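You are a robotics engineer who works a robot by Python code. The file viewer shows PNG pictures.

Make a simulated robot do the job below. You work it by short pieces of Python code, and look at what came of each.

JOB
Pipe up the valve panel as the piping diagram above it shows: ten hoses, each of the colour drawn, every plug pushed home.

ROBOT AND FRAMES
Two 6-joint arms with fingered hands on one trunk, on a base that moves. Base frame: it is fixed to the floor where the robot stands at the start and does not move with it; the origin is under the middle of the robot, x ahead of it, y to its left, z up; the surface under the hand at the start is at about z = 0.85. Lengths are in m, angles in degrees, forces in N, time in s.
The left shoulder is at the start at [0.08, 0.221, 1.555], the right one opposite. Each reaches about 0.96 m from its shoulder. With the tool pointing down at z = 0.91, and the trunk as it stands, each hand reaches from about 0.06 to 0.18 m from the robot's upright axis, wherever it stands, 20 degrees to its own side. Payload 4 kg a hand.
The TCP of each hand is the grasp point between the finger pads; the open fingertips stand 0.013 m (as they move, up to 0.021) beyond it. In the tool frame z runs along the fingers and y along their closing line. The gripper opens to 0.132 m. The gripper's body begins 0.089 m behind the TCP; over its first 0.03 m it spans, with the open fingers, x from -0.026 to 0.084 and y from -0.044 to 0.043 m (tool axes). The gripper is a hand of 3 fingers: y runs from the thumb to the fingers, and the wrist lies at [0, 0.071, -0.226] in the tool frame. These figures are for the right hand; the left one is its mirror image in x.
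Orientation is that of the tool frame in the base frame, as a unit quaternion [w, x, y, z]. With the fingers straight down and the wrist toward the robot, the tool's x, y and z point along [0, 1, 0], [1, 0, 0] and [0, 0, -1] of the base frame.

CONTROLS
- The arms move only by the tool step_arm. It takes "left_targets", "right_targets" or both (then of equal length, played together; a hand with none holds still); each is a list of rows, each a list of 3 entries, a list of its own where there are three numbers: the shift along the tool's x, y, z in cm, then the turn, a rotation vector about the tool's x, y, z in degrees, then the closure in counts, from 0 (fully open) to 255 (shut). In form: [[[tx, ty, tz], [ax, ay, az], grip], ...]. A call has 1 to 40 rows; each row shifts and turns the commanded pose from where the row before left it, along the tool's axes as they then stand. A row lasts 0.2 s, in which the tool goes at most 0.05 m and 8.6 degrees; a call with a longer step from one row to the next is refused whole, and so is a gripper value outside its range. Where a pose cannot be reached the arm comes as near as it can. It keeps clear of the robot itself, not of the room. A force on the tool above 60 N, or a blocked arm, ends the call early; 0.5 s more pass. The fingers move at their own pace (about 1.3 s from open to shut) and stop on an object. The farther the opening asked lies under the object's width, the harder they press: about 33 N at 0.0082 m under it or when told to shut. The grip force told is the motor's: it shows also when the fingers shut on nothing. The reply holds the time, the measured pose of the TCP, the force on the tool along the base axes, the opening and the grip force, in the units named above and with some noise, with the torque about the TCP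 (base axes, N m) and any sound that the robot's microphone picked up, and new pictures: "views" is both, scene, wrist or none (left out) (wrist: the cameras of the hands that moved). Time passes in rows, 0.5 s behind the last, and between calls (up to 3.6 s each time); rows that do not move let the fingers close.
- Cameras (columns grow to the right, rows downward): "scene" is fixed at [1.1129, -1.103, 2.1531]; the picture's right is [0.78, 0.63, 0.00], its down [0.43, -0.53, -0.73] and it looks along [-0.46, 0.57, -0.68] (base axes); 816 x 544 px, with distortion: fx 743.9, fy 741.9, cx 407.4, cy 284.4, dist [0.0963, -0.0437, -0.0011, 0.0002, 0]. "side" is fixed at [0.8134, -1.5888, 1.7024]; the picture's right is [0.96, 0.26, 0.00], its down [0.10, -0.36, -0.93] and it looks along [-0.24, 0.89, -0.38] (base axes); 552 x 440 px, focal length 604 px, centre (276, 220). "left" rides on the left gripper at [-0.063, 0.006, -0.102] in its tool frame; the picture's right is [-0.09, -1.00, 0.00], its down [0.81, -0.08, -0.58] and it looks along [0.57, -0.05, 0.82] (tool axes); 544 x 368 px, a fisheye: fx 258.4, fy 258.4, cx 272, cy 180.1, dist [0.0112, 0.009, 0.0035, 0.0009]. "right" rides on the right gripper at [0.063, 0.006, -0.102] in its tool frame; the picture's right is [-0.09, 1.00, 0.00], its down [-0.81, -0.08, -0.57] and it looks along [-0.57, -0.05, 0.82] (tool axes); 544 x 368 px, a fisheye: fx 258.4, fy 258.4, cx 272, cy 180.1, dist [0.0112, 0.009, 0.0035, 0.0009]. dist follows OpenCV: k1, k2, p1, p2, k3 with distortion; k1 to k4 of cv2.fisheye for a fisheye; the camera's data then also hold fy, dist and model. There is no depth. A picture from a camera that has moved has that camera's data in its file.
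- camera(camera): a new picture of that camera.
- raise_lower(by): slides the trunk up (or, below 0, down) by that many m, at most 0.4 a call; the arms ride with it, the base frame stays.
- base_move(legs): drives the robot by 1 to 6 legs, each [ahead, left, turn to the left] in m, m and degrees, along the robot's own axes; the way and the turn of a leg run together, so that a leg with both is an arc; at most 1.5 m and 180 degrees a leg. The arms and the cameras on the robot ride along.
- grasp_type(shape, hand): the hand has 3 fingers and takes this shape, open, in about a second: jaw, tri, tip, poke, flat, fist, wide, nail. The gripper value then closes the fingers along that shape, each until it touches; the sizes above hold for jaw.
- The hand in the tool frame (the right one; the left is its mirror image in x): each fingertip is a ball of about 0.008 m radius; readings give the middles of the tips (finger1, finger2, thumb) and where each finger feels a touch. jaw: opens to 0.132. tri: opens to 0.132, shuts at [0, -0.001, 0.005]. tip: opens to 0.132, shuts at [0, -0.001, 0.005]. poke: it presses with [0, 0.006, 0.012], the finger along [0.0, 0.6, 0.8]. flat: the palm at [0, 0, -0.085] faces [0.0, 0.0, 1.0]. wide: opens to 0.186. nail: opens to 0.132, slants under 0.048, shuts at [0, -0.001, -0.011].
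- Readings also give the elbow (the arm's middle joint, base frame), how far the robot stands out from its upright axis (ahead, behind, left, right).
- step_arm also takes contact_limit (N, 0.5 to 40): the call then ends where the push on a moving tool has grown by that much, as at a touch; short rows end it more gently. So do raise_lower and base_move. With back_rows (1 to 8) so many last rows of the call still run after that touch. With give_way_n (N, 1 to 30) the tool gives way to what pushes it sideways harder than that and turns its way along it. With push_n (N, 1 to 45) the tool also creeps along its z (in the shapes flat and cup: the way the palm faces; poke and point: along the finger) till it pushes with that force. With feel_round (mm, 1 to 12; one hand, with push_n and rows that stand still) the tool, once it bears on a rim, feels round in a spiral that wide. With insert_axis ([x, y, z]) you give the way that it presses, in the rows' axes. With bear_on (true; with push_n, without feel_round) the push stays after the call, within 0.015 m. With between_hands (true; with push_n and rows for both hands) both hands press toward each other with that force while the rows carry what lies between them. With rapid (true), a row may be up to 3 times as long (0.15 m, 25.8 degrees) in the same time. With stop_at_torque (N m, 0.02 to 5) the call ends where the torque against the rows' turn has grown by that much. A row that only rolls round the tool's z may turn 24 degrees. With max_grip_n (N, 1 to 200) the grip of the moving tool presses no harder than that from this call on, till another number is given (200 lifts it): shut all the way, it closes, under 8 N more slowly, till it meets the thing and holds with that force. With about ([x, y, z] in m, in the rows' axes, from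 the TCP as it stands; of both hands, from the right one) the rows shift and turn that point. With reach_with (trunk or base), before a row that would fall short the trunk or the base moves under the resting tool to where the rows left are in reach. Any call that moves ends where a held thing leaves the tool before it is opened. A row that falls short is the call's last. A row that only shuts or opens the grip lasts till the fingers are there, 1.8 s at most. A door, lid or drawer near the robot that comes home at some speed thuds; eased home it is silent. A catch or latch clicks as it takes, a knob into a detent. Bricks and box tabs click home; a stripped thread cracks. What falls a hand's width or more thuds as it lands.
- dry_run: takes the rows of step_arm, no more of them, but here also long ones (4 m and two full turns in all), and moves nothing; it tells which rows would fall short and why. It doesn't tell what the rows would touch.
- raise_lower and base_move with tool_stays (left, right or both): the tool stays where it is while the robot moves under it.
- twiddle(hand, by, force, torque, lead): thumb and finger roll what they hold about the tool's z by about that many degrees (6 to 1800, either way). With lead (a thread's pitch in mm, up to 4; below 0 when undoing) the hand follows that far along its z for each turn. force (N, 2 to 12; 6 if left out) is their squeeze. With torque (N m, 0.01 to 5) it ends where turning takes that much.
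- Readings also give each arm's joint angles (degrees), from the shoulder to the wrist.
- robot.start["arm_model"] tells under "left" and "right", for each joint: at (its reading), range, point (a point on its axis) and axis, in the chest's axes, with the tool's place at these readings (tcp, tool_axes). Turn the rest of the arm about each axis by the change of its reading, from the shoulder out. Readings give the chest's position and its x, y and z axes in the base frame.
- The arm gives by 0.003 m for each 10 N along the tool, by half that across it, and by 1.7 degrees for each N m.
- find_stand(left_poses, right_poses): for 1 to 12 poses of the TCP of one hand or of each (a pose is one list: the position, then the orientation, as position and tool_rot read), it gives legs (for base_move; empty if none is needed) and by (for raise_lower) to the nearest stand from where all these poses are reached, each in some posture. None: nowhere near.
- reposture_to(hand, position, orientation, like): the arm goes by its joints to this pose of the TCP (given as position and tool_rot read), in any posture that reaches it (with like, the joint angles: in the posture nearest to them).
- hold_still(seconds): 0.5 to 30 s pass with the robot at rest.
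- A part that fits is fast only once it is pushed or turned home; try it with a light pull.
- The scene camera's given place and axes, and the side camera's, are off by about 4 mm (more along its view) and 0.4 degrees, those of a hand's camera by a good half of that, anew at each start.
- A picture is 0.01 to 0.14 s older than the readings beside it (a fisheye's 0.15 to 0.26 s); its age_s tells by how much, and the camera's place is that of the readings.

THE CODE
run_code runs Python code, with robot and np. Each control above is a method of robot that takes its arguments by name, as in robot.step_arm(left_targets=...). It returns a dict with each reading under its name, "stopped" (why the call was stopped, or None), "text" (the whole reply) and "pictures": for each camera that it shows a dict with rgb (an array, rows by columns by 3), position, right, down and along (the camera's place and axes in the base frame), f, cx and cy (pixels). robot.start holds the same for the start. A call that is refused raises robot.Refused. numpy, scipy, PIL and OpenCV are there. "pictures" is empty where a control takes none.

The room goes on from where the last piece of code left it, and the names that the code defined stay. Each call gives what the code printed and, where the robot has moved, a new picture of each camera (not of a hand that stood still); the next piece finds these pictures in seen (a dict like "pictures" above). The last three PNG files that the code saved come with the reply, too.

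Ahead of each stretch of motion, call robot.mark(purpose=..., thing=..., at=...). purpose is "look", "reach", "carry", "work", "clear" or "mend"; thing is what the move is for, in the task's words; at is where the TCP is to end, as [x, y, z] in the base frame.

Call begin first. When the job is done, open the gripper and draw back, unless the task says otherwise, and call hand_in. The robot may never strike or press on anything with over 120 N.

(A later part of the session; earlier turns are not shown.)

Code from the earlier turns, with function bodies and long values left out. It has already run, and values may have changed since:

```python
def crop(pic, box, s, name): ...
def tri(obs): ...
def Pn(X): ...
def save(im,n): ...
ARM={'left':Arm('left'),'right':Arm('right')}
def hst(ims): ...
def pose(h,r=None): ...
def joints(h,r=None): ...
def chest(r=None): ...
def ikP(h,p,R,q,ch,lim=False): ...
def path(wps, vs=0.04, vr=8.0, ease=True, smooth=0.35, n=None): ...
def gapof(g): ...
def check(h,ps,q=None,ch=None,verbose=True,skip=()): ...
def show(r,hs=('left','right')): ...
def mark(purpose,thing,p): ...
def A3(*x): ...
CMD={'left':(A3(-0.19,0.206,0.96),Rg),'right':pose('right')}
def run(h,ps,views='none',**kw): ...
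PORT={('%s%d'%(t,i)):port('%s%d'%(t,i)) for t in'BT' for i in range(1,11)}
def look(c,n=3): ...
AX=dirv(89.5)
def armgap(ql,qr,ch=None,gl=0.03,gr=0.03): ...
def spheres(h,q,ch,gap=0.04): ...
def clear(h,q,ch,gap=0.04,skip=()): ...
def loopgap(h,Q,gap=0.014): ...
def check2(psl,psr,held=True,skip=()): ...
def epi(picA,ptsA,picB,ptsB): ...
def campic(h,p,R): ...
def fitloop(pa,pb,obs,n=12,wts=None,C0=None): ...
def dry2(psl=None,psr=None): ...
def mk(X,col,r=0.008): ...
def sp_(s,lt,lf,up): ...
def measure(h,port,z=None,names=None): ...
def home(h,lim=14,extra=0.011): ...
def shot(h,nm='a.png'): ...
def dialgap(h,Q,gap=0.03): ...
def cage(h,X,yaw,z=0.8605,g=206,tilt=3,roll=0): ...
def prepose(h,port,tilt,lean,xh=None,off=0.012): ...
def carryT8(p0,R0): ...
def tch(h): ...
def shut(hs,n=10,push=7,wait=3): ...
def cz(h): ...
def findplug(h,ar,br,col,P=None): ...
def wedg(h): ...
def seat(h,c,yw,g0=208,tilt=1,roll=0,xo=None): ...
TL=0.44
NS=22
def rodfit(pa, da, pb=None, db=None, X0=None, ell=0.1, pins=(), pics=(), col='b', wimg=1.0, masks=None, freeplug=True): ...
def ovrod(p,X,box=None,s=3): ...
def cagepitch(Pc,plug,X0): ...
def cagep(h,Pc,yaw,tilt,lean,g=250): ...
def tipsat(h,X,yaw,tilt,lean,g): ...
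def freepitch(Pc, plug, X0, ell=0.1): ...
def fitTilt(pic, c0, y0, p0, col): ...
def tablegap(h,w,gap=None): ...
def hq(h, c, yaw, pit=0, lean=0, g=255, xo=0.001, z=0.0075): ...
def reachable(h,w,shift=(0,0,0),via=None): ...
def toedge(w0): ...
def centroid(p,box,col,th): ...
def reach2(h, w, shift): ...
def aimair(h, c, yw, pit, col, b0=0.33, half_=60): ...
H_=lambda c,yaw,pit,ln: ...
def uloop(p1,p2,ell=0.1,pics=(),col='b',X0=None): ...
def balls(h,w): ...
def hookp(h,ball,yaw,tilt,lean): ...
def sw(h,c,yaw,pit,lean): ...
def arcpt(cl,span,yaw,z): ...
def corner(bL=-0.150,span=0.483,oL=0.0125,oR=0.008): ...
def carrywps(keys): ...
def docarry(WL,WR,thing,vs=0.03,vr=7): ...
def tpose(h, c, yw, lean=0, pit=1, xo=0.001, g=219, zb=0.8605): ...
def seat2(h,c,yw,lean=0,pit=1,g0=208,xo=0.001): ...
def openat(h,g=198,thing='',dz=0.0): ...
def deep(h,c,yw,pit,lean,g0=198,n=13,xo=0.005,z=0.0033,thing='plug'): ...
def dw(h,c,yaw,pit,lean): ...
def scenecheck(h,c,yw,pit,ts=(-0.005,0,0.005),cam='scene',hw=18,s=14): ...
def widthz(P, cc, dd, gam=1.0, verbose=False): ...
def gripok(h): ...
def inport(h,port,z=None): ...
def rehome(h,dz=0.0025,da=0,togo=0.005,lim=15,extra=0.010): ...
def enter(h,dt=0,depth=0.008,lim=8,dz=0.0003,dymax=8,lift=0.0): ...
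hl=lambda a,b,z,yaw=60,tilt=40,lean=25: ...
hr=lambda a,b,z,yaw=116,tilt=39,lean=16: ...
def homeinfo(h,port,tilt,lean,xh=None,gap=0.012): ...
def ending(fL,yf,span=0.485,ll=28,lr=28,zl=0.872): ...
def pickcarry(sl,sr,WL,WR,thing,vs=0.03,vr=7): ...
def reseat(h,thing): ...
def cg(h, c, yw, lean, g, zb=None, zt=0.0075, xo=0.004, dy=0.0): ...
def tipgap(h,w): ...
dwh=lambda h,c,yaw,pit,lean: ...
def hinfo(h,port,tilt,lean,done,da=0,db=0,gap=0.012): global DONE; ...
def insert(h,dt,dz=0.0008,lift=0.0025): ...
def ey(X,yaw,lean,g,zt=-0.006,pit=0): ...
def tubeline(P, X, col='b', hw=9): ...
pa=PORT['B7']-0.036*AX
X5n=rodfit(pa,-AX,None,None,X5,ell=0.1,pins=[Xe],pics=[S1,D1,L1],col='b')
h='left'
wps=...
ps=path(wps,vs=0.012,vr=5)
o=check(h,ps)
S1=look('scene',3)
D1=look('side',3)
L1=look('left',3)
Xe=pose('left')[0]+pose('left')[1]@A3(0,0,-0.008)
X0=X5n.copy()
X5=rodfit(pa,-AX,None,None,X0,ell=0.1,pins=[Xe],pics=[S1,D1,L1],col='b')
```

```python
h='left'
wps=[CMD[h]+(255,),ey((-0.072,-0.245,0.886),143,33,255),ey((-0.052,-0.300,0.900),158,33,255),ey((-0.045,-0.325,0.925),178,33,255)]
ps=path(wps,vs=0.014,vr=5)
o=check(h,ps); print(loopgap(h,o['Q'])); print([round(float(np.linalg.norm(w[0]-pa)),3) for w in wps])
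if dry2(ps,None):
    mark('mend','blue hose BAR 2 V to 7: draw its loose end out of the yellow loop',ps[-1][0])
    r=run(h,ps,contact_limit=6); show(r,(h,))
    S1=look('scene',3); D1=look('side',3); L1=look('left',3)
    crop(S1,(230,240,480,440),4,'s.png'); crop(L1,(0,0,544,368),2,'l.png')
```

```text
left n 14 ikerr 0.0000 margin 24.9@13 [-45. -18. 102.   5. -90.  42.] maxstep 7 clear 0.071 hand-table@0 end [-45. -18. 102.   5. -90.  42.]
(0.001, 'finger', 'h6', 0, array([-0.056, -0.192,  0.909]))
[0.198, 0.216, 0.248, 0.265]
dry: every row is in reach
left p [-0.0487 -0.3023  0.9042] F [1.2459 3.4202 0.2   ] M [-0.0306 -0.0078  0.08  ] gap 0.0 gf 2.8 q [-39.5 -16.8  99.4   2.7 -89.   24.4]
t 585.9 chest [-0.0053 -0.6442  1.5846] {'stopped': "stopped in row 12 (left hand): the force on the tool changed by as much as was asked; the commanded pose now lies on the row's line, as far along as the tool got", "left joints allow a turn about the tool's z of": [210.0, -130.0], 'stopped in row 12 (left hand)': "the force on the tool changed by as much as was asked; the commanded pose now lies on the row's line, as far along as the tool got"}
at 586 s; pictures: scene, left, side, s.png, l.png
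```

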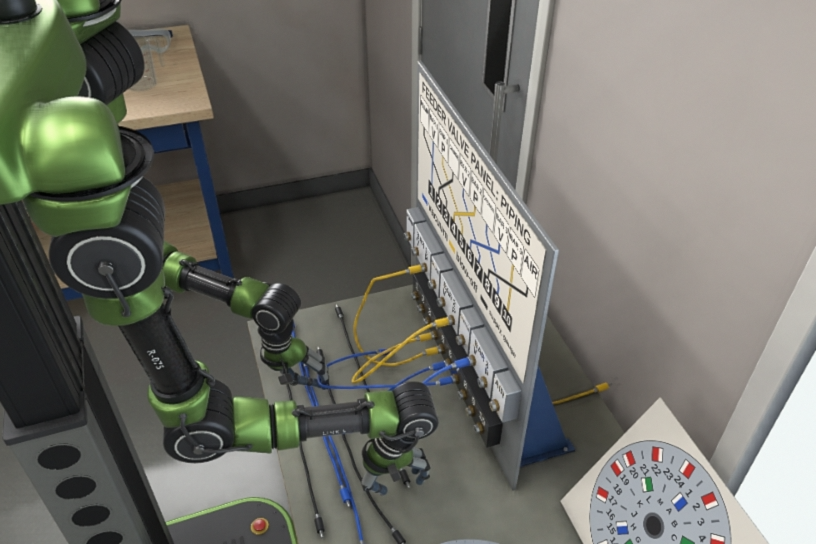

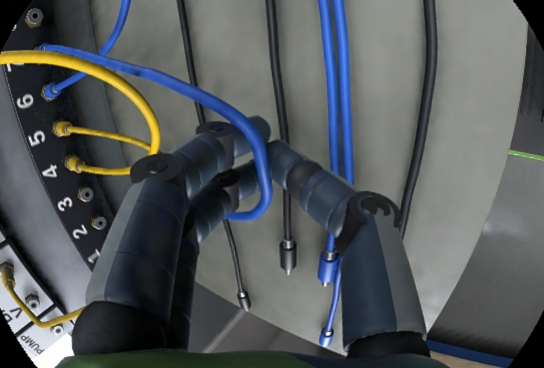

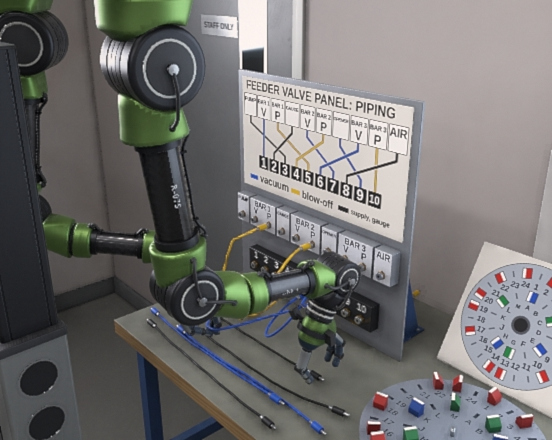

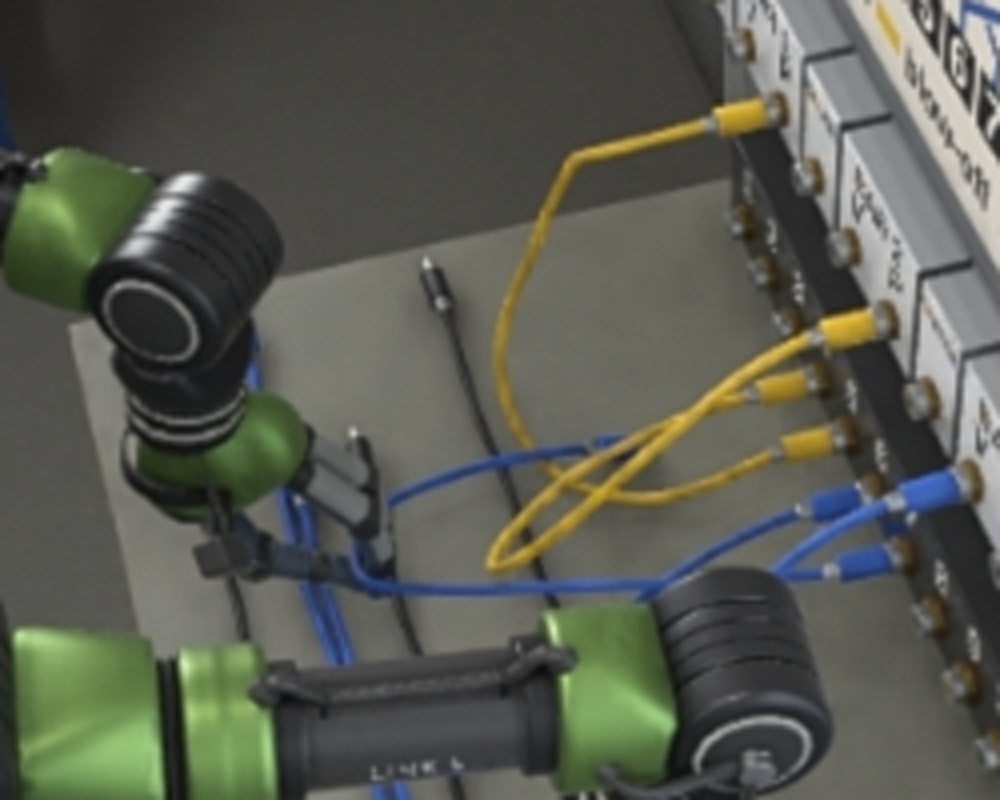

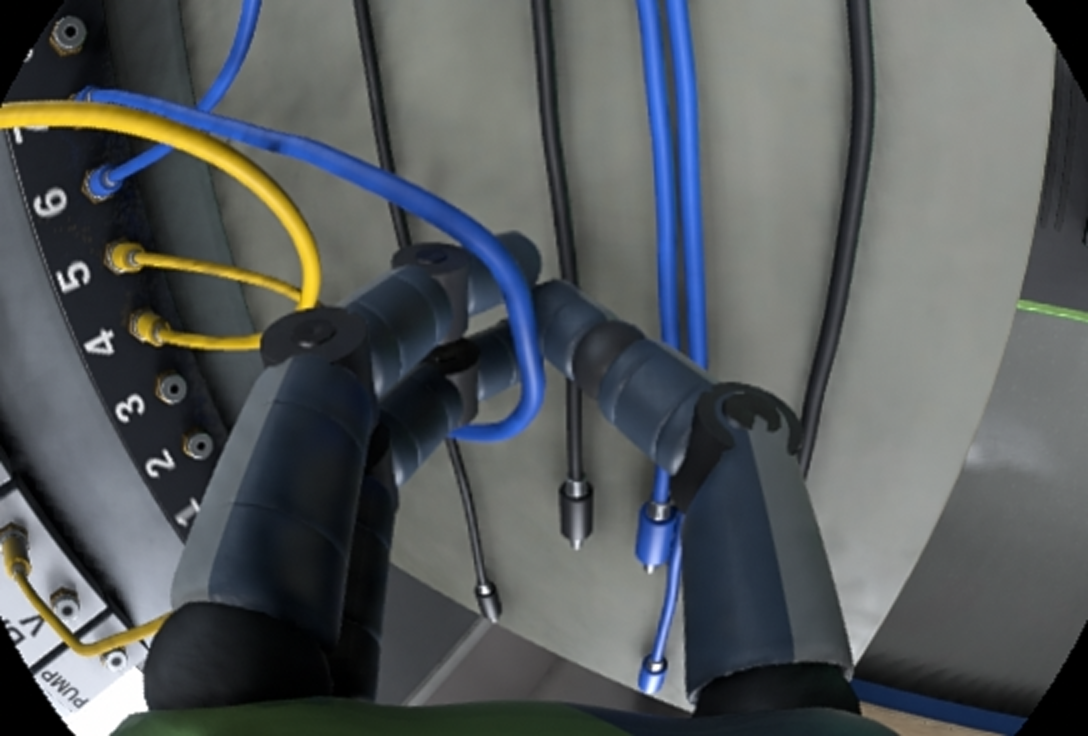

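```python
h='left'
wps=[CMD[h]+(255,),ey((-0.026,-0.308,0.935),172,33,253),ey((0.0,-0.310,0.995),195,33,251)]
ps=path(wps,vs=0.014,vr=5)
o=check(h,ps); print(loopgap(h,o['Q'])); print([round(float(np.linalg.norm(w[0]-pa)),3) for w in wps]); print(min(armgap(q,joints('right')) for q in o['Q']))
if dry2(ps,None) and o['margin']>8:
    mark('mend','blue hose BAR 2 V to 7: lift its loose end clear of the yellow loop',ps[-1][0])
    r=run(h,ps,contact_limit=6); show(r,(h,))
    S1=look('scene',3); D1=look('side',3); L1=look('left',3)
    crop(S1,(230,240,480,440),4,'s.png'); crop(L1,(0,0,544,368),2,'l.png')
```

```text
left n 10 ikerr 0.0000 margin 14.3@9 [ -51.  -10.  108.    7. -101.   66.] maxstep 6 clear 0.104 hand-table@0 end [ -51.  -10.  108.    7. -101.   66.]
(0.04, 'finger', 'h6', 5, array([ 0.006, -0.24 ,  0.959]))
[0.25, 0.242, 0.243]
(np.float64(0.101), 'wrist', 'elbow')
dry: every row is in reach
left p [-0.0012 -0.3069  0.9892] F [-0.043   0.8051 -0.6   ] M [ 0.0192 -0.0114 -0.03  ] gap 0.0 gf 3.2 q [ -51.5  -10.3  108.1    6.2 -100.4   66.5]
t 590.5 chest [-0.0052 -0.6446  1.5846] {'stopped': None, "left joints allow a turn about the tool's z of": [30.0, -90.0]}
at 590 s; pictures: scene, left, side, s.png, l.png
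```

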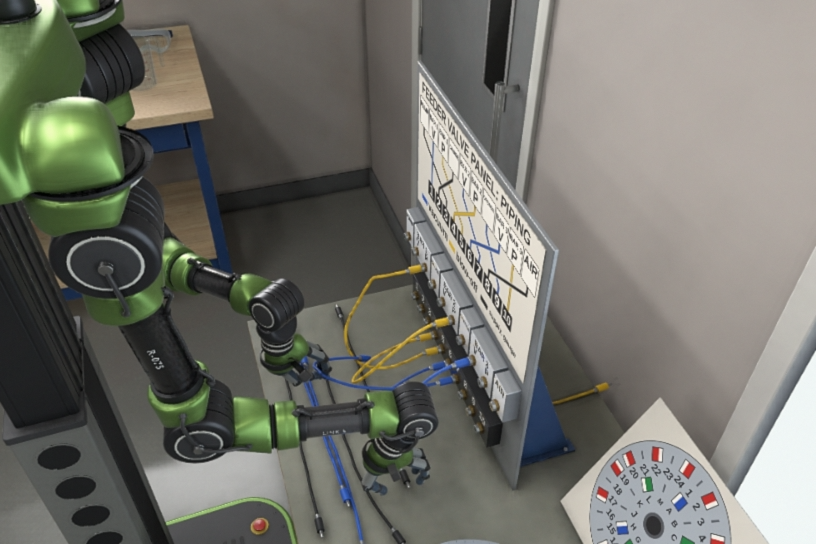

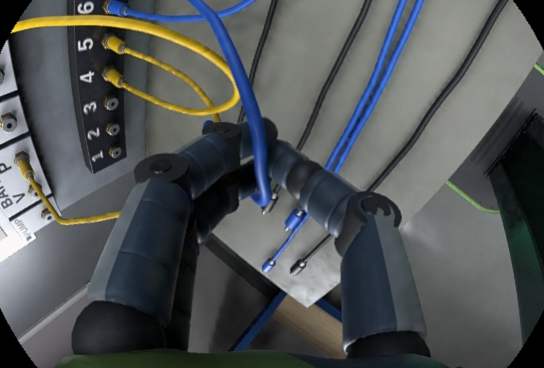

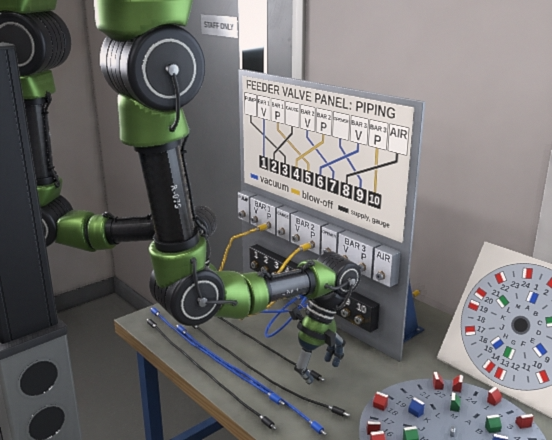

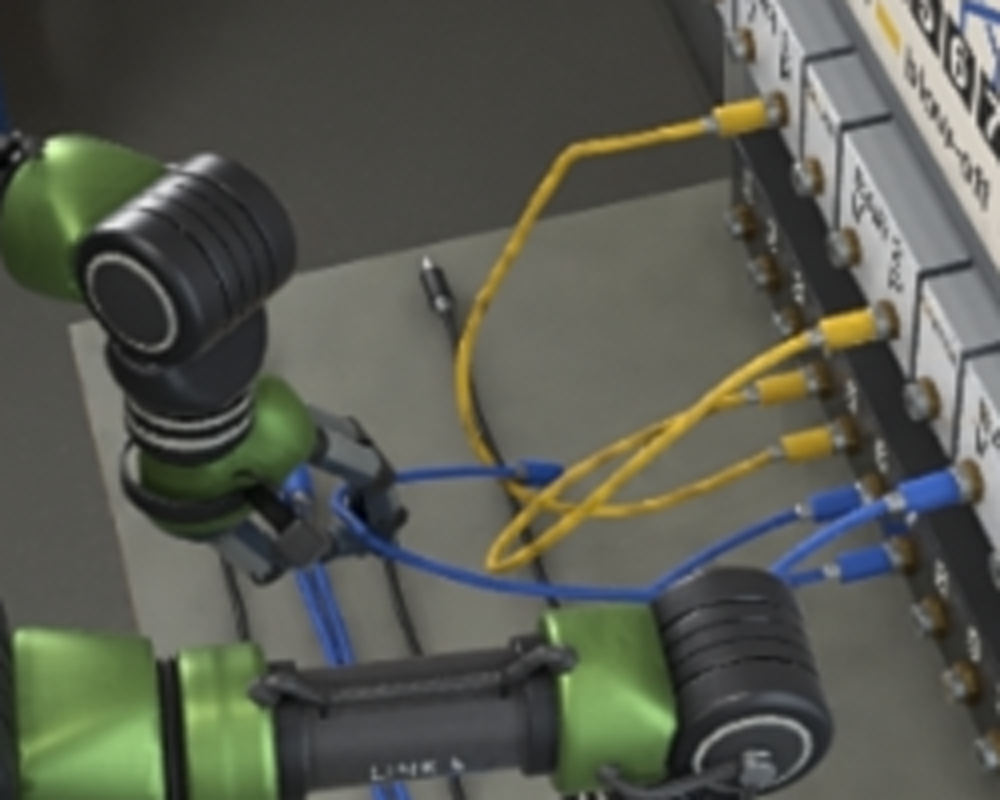

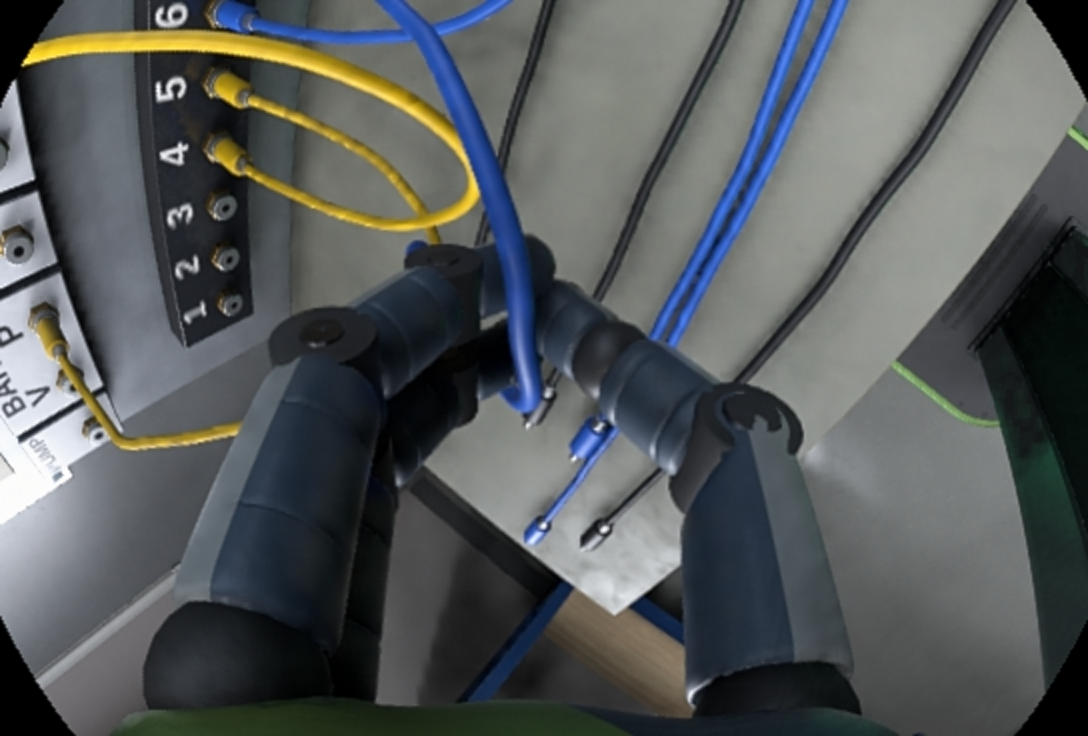

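```python
h='left'; q0=joints(h); ch=chest()
for X,yws in [((-0.03,-0.35,1.0),(200,215,230)),((-0.09,-0.37,0.99),(215,230)),((-0.15,-0.39,0.93),(220,235)),((-0.19,-0.415,0.875),(220,235))]:
    print(X,'d %.3f'%np.linalg.norm(A3(*X)-pa))
    for yw in yws:
        s=''
        for ln in (10,20,30,40):
            for pit in (0,-15):
                p,R,g=ey(X,yw,ln,251,pit=pit); q,e=ikP(h,p,R,q0,ch); c=clear(h,q,ch,0.014,())
                s+=' | %d/%d m%.0f c%.0f'%(ln,pit,ARM[h].margin(q) if e<1e-3 else -99,c[0]*1000)
        print('  ',yw,s)
```

```text
(-0.03, -0.35, 1.0) d 0.294
   200  | 10/0 m0 c212 | 10/-15 m10 c209 | 20/0 m7 c204 | 20/-15 m20 c202 | 30/0 m14 c195 | 30/-15 m28 c192 | 40/0 m19 c183 | 40/-15 m29 c181
   215  | 10/0 m7 c212 | 10/-15 m20 c209 | 20/0 m12 c204 | 20/-15 m28 c202 | 30/0 m16 c195 | 30/-15 m29 c192 | 40/0 m18 c183 | 40/-15 m31 c181
   230  | 10/0 m15 c209 | 10/-15 m29 c209 | 20/0 m17 c204 | 20/-15 m29 c202 | 30/0 m18 c195 | 30/-15 m30 c192 | 40/0 m18 c183 | 40/-15 m34 c181
(-0.09, -0.37, 0.99) d 0.333
   215  | 10/0 m6 c202 | 10/-15 m17 c199 | 20/0 m13 c194 | 20/-15 m25 c192 | 30/0 m19 c185 | 30/-15 m25 c183 | 40/0 m22 c173 | 40/-15 m27 c172
   230  | 10/0 m13 c202 | 10/-15 m26 c199 | 20/0 m18 c194 | 20/-15 m25 c192 | 30/0 m21 c185 | 30/-15 m26 c182 | 40/0 m21 c173 | 40/-15 m29 c171
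(-0.15, -0.39, 0.93) d 0.376
   220  | 10/0 m14 c142 | 10/-15 m22 c139 | 20/0 m23 c135 | 20/-15 m31 c133 | 30/0 m31 c126 | 30/-15 m28 c125 | 40/0 m35 c116 | 40/-15 m28 c116
   235  | 10/0 m20 c142 | 10/-15 m32 c139 | 20/0 m28 c134 | 20/-15 m30 c132 | 30/0 m32 c125 | 30/-15 m30 c124 | 40/0 m34 c114 | 40/-15 m32 c113
(-0.19, -0.415, 0.875) d 0.423
   220  | 10/0 m19 c88 | 10/-15 m23 c89 | 20/0 m31 c84 | 20/-15 m30 c86 | 30/0 m33 c79 | 30/-15 m27 c82 | 40/0 m33 c72 | 40/-15 m26 c76
   235  | 10/0 m25 c88 | 10/-15 m32 c88 | 20/0 m35 c82 | 20/-15 m29 c84 | 30/0 m35 c74 | 30/-15 m27 c78 | 40/0 m36 c66 | 40/-15 m29 c70
at 590 s; pictures: none, as the robot has not moved
```

```python
h='left'
wps=[CMD[h]+(250,),ey((-0.025,-0.348,1.005),210,30,249,pit=-12),ey((-0.07,-0.368,1.005),222,30,249,pit=-12)]
ps=path(wps,vs=0.014,vr=5)
o=check(h,ps); print([round(float(np.linalg.norm(w[0]-pa)),3) for w in wps]); print(min(armgap(q,joints('right')) for q in o['Q']))
if dry2(ps,None) and o['margin']>8:
    mark('mend','blue hose BAR 2 V to 7: run the tube through the fingers toward the front edge',ps[-1][0])
    r=run(h,ps,contact_limit=5); show(r,(h,))
    S1=look('scene',3); D1=look('side',3); L1=look('left',3)
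    crop(S1,(210,240,460,440),4,'s.png'); crop(L1,(0,0,544,368),2,'l.png')
```

```text
left n 10 ikerr 0.0000 margin 15.2@0 [ -51.  -11.  109.    7. -100.   67.] maxstep 3 clear 0.188 hand-table@0 end [-50. -27. 122.  10. -83.  90.]
[0.243, 0.287, 0.322]
(np.float64(0.102), 'wrist', 'elbow')
dry: every row is in reach
left p [-0.0065 -0.316   0.9921] F [0.2989 1.3823 0.4   ] M [-0.0469  0.0174 -0.01  ] gap 0.0048 gf 0.0 q [-50.9 -13.1 111.    8.3 -97.4  69.8]
t 592.0 chest [-0.0051 -0.6448  1.5846] {'stopped': "stopped in row 3 (left hand): the force on the tool changed by as much as was asked; the commanded pose now lies on the row's line, as far along as the tool got", "left joints allow a turn about the tool's z of": [30.0, -90.0], 'stopped in row 3 (left hand)': "the force on the tool changed by as much as was asked; the commanded pose now lies on the row's line, as far along as the tool got"}
at 592 s; pictures: scene, left, side, s.png, l.png
```

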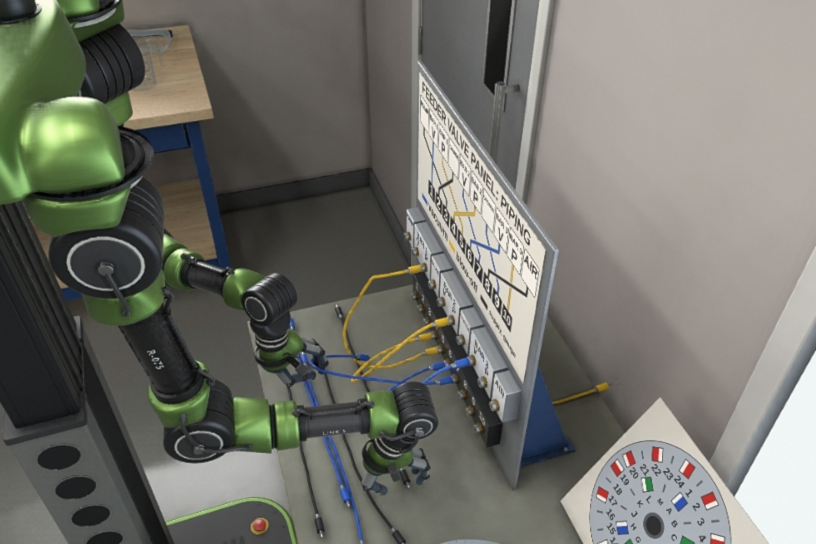

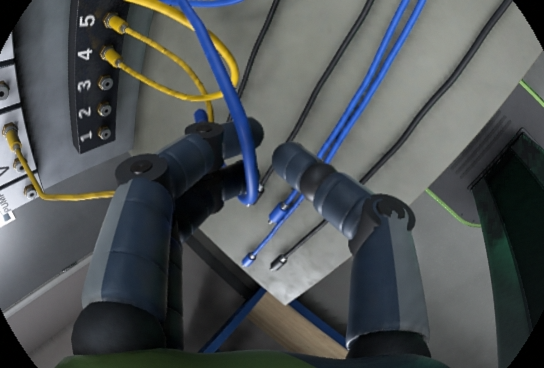

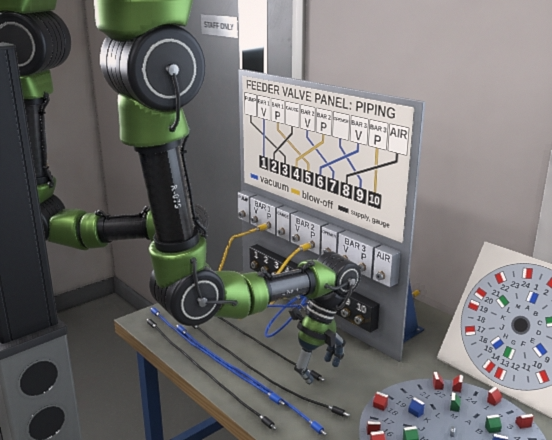

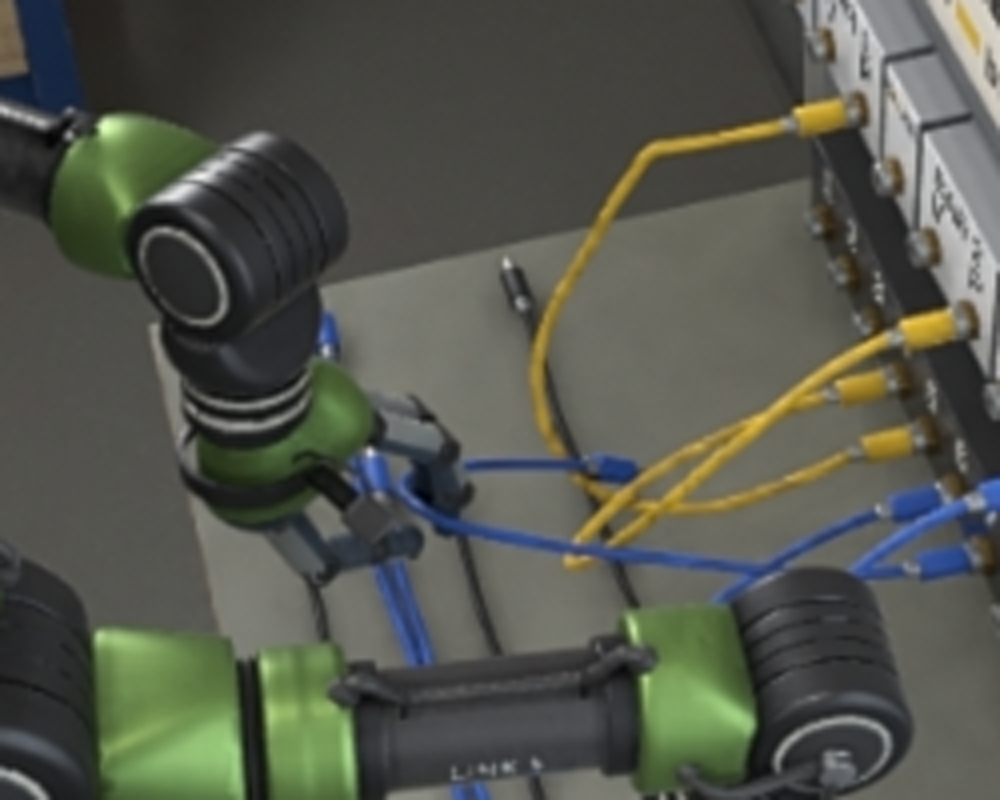

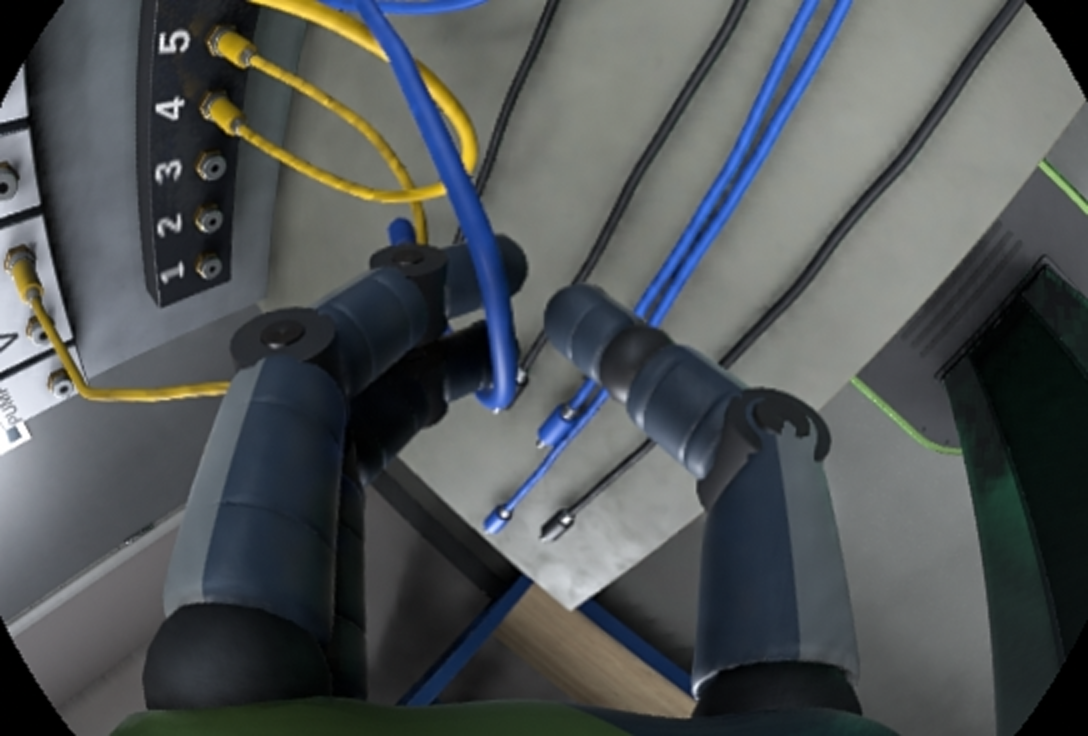

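```python
h='left'
wps=[CMD[h]+(255,),ey((0.012,-0.308,1.025),208,32,255,pit=-10),ey((0.026,-0.292,1.060),218,32,255,pit=-15)]
ps=path(wps,vs=0.012,vr=5)
o=check(h,ps); print([round(float(np.linalg.norm(w[0]+w[1]@A3(0,0,-0.006)-pa)),3) for w in wps]); print(min(armgap(q,joints('right')) for q in o['Q']),loopgap(h,o['Q']))
if dry2(ps,None) and o['margin']>8:
    mark('mend','blue hose BAR 2 V to 7: lift its plug off the yellow tube',ps[-1][0])
    r=run(h,ps,contact_limit=5); show(r,(h,))
    S1=look('scene',3); D1=look('side',3); L1=look('left',3)
    crop(S1,(210,240,460,440),4,'s.png'); crop(L1,(0,0,544,368),2,'l.png')
```

```text
left n 9 ikerr 0.0000 margin 17.9@0 [-51. -13. 111.   9. -97.  70.] maxstep 3 clear 0.184 finger-T6@8 end [-51.  -9. 117.   8. -93.  89.]
[0.257, 0.252, 0.25]
(np.float64(0.091), 'cam', 'fore') (0.056, 'tip', 'h6', 1, array([ 0.018, -0.236,  0.975]))
dry: every row is in reach
left p [ 0.0251 -0.2907  1.0561] F [-0.3848  0.2279 -0.5   ] M [-0.0078  0.0306  0.03  ] gap 0.0 gf 3.0 q [-52.1  -9.6 117.3   8.  -92.7  89.5]
t 595.9 chest [-0.0052 -0.6445  1.5846] {'stopped': None, "left joints allow a turn about the tool's z of": [30.0, -70.0]}
at 596 s; pictures: scene, left, side, s.png, l.png
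```

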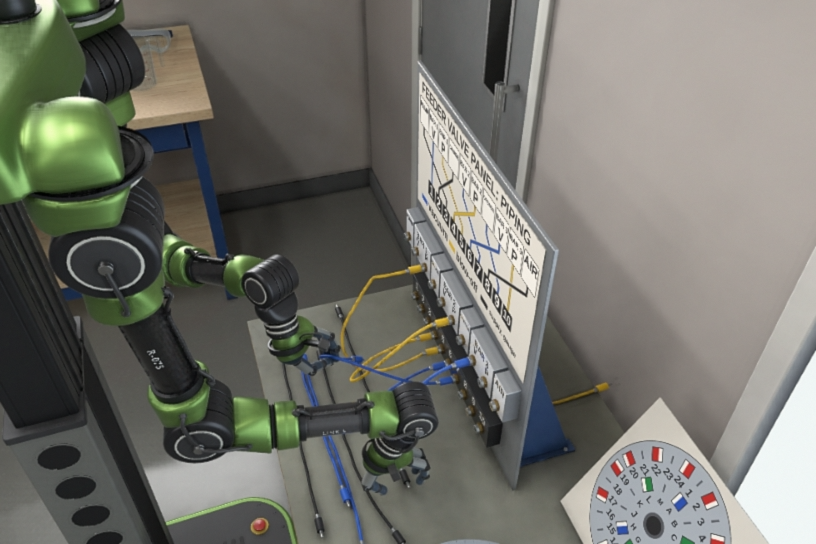

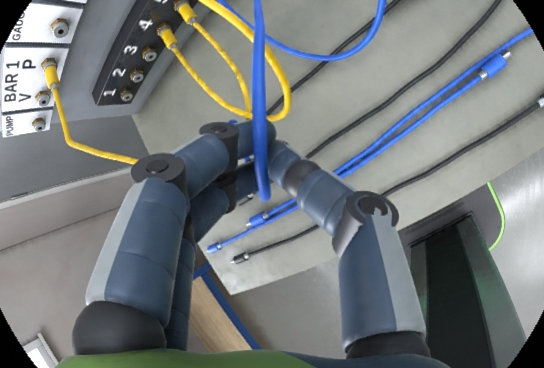

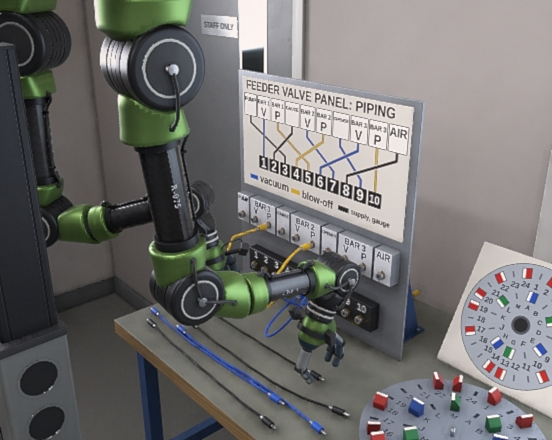

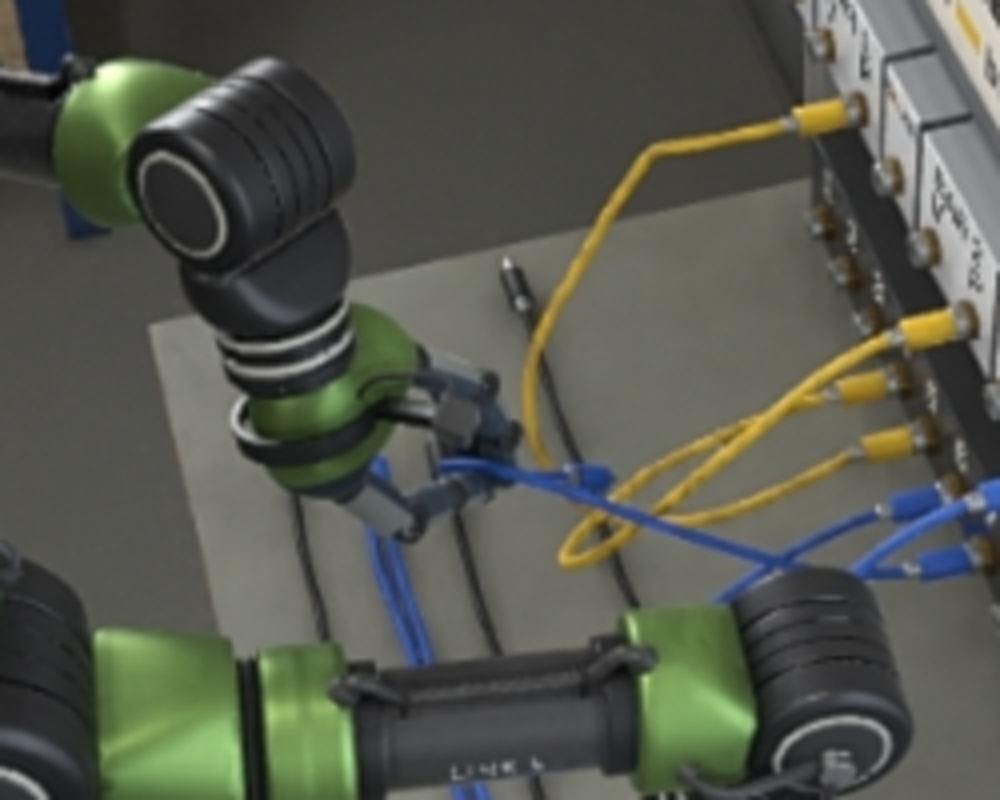

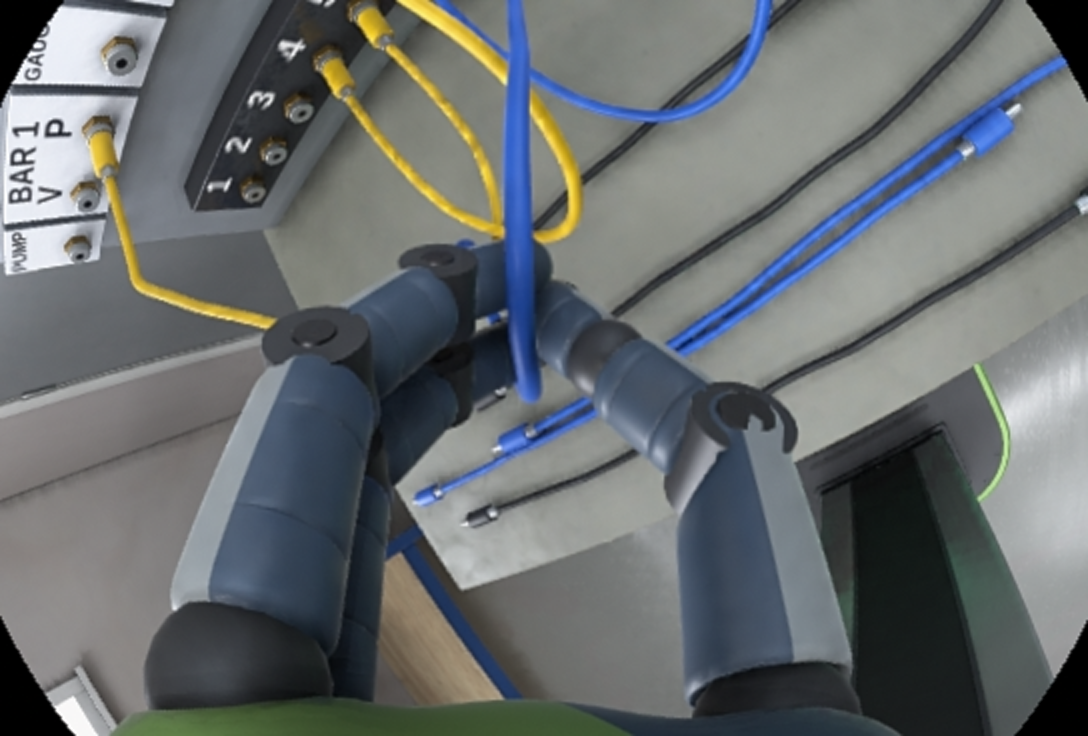

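```python
S1=look('scene',6); L1=look('left',5); R1=look('right',3)
crop(S1,(310,320,400,400),10,'s.png'); crop(L1,(200,90,320,210),7,'l.png'); crop(R1,(0,0,544,368),2,'r.png')
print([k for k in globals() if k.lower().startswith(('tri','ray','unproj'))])
```

```text
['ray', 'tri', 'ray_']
at 596 s; pictures: s.png, l.png, r.png
```

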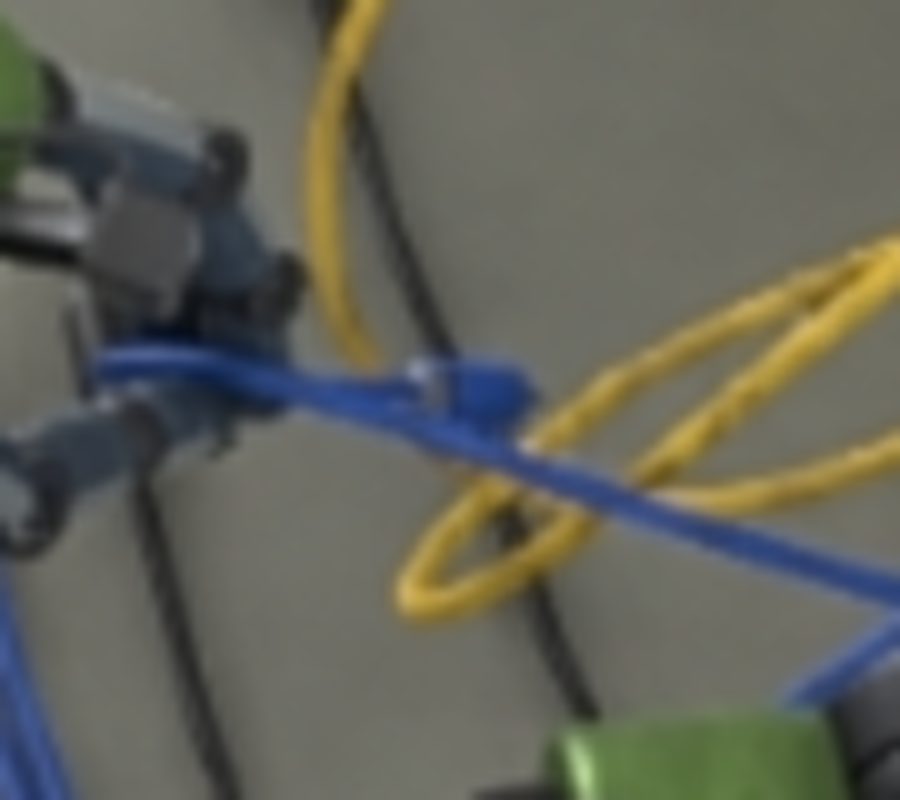

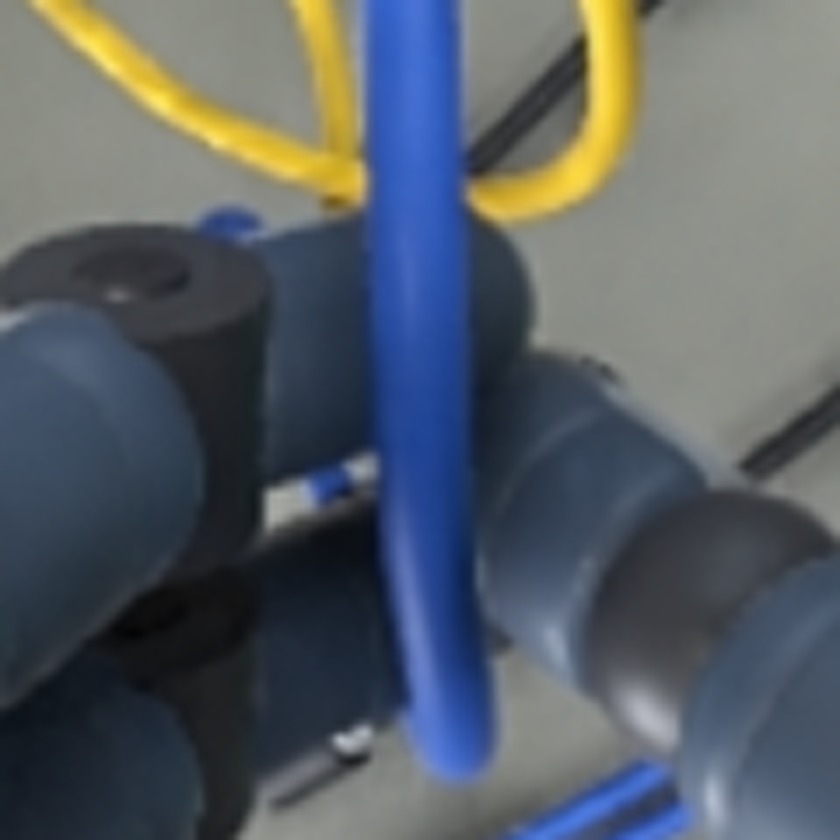

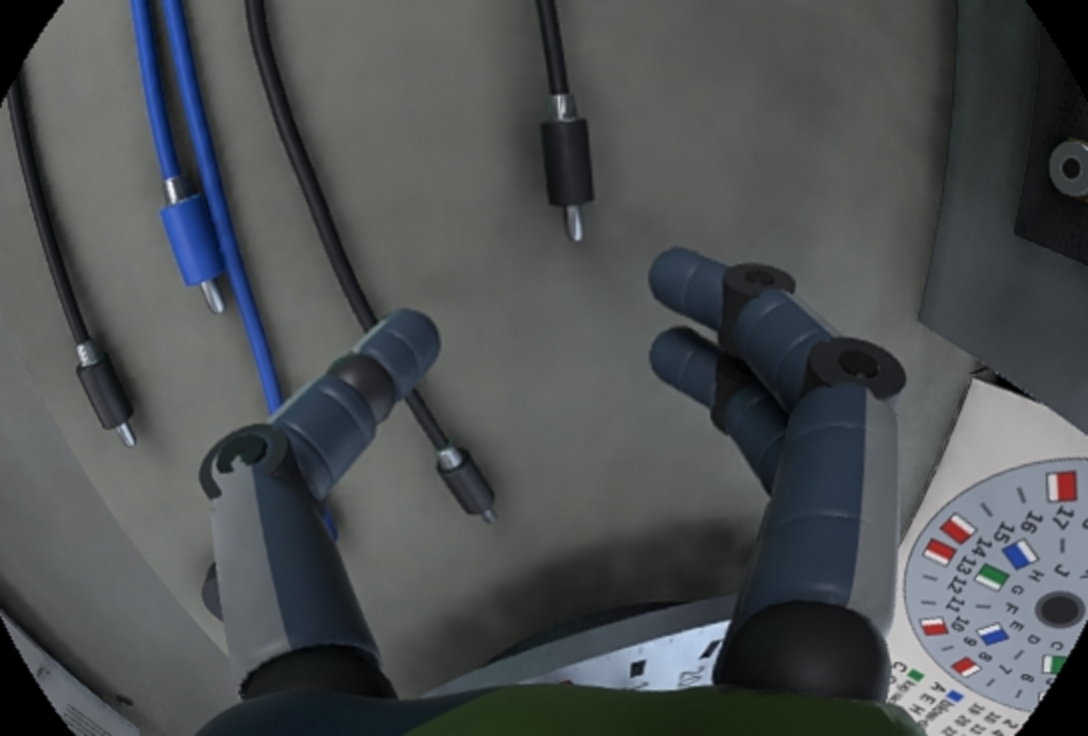

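```python
print(Pn(tri([(S1,(310+51.5,320+39.3)),(L1,(200+232/7,90+228/7))])[0]) if isinstance(tri([(S1,(361.5,359.3)),(L1,(233,122.5))]),tuple) else Pn(tri([(S1,(361.5,359.3)),(L1,(233,122.5))])))
```

```text
[-0.0689 -0.2019  0.9134]
at 596 s; pictures: none, as the robot has not moved
```

```python
h='left'
wps=[CMD[h]+(255,),ey((0.018,-0.315,1.00),203,33,255,pit=-8),ey((0.012,-0.322,0.945),192,30,255),ey((0.004,-0.315,0.895),185,22,255)]
ps=path(wps,vs=0.02,vr=5)
o=check(h,ps); print([round(float(np.linalg.norm(w[0]+w[1]@A3(0,0,-0.006)-pa)),3) for w in wps]); print(min(armgap(q,joints('right')) for q in o['Q']),loopgap(h,o['Q']))
if dry2(ps,None) and o['margin']>6:
    mark('mend','blue hose BAR 2 V to 7: lower it to take it nearer its plug',ps[-1][0])
    r=run(h,ps); show(r,(h,))
    S1=look('scene',3); D1=look('side',3); L1=look('left',3)
    crop(S1,(210,240,460,440),4,'s.png'); crop(L1,(0,0,544,368),2,'l.png')
```

```text
left n 11 ikerr 0.0000 margin 20.7@7 [-50.  -8.  96.  10. -94.  60.] maxstep 5 clear 0.098 hand-table@10 end [-45.  -6.  88.  14. -94.  49.]
[0.25, 0.249, 0.248, 0.246]
(np.float64(0.089), 'cam', 'fore') (0.041, 'finger', 'h6', 10, array([ 0.006, -0.24 ,  0.959]))
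dry: every row is in reach
left p [ 0.0026 -0.3137  0.8895] F [ 0.2092  0.9676 -0.1   ] M [0.003  0.0138 0.02  ] gap 0.0 gf 2.9 q [-45.4  -6.4  88.9  13.5 -94.1  49.2]
t 598.6 chest [-0.0052 -0.6447  1.5846] {'stopped': None, "left joints allow a turn about the tool's z of": [230.0, -100.0]}
at 599 s; pictures: scene, left, side, s.png, l.png
```

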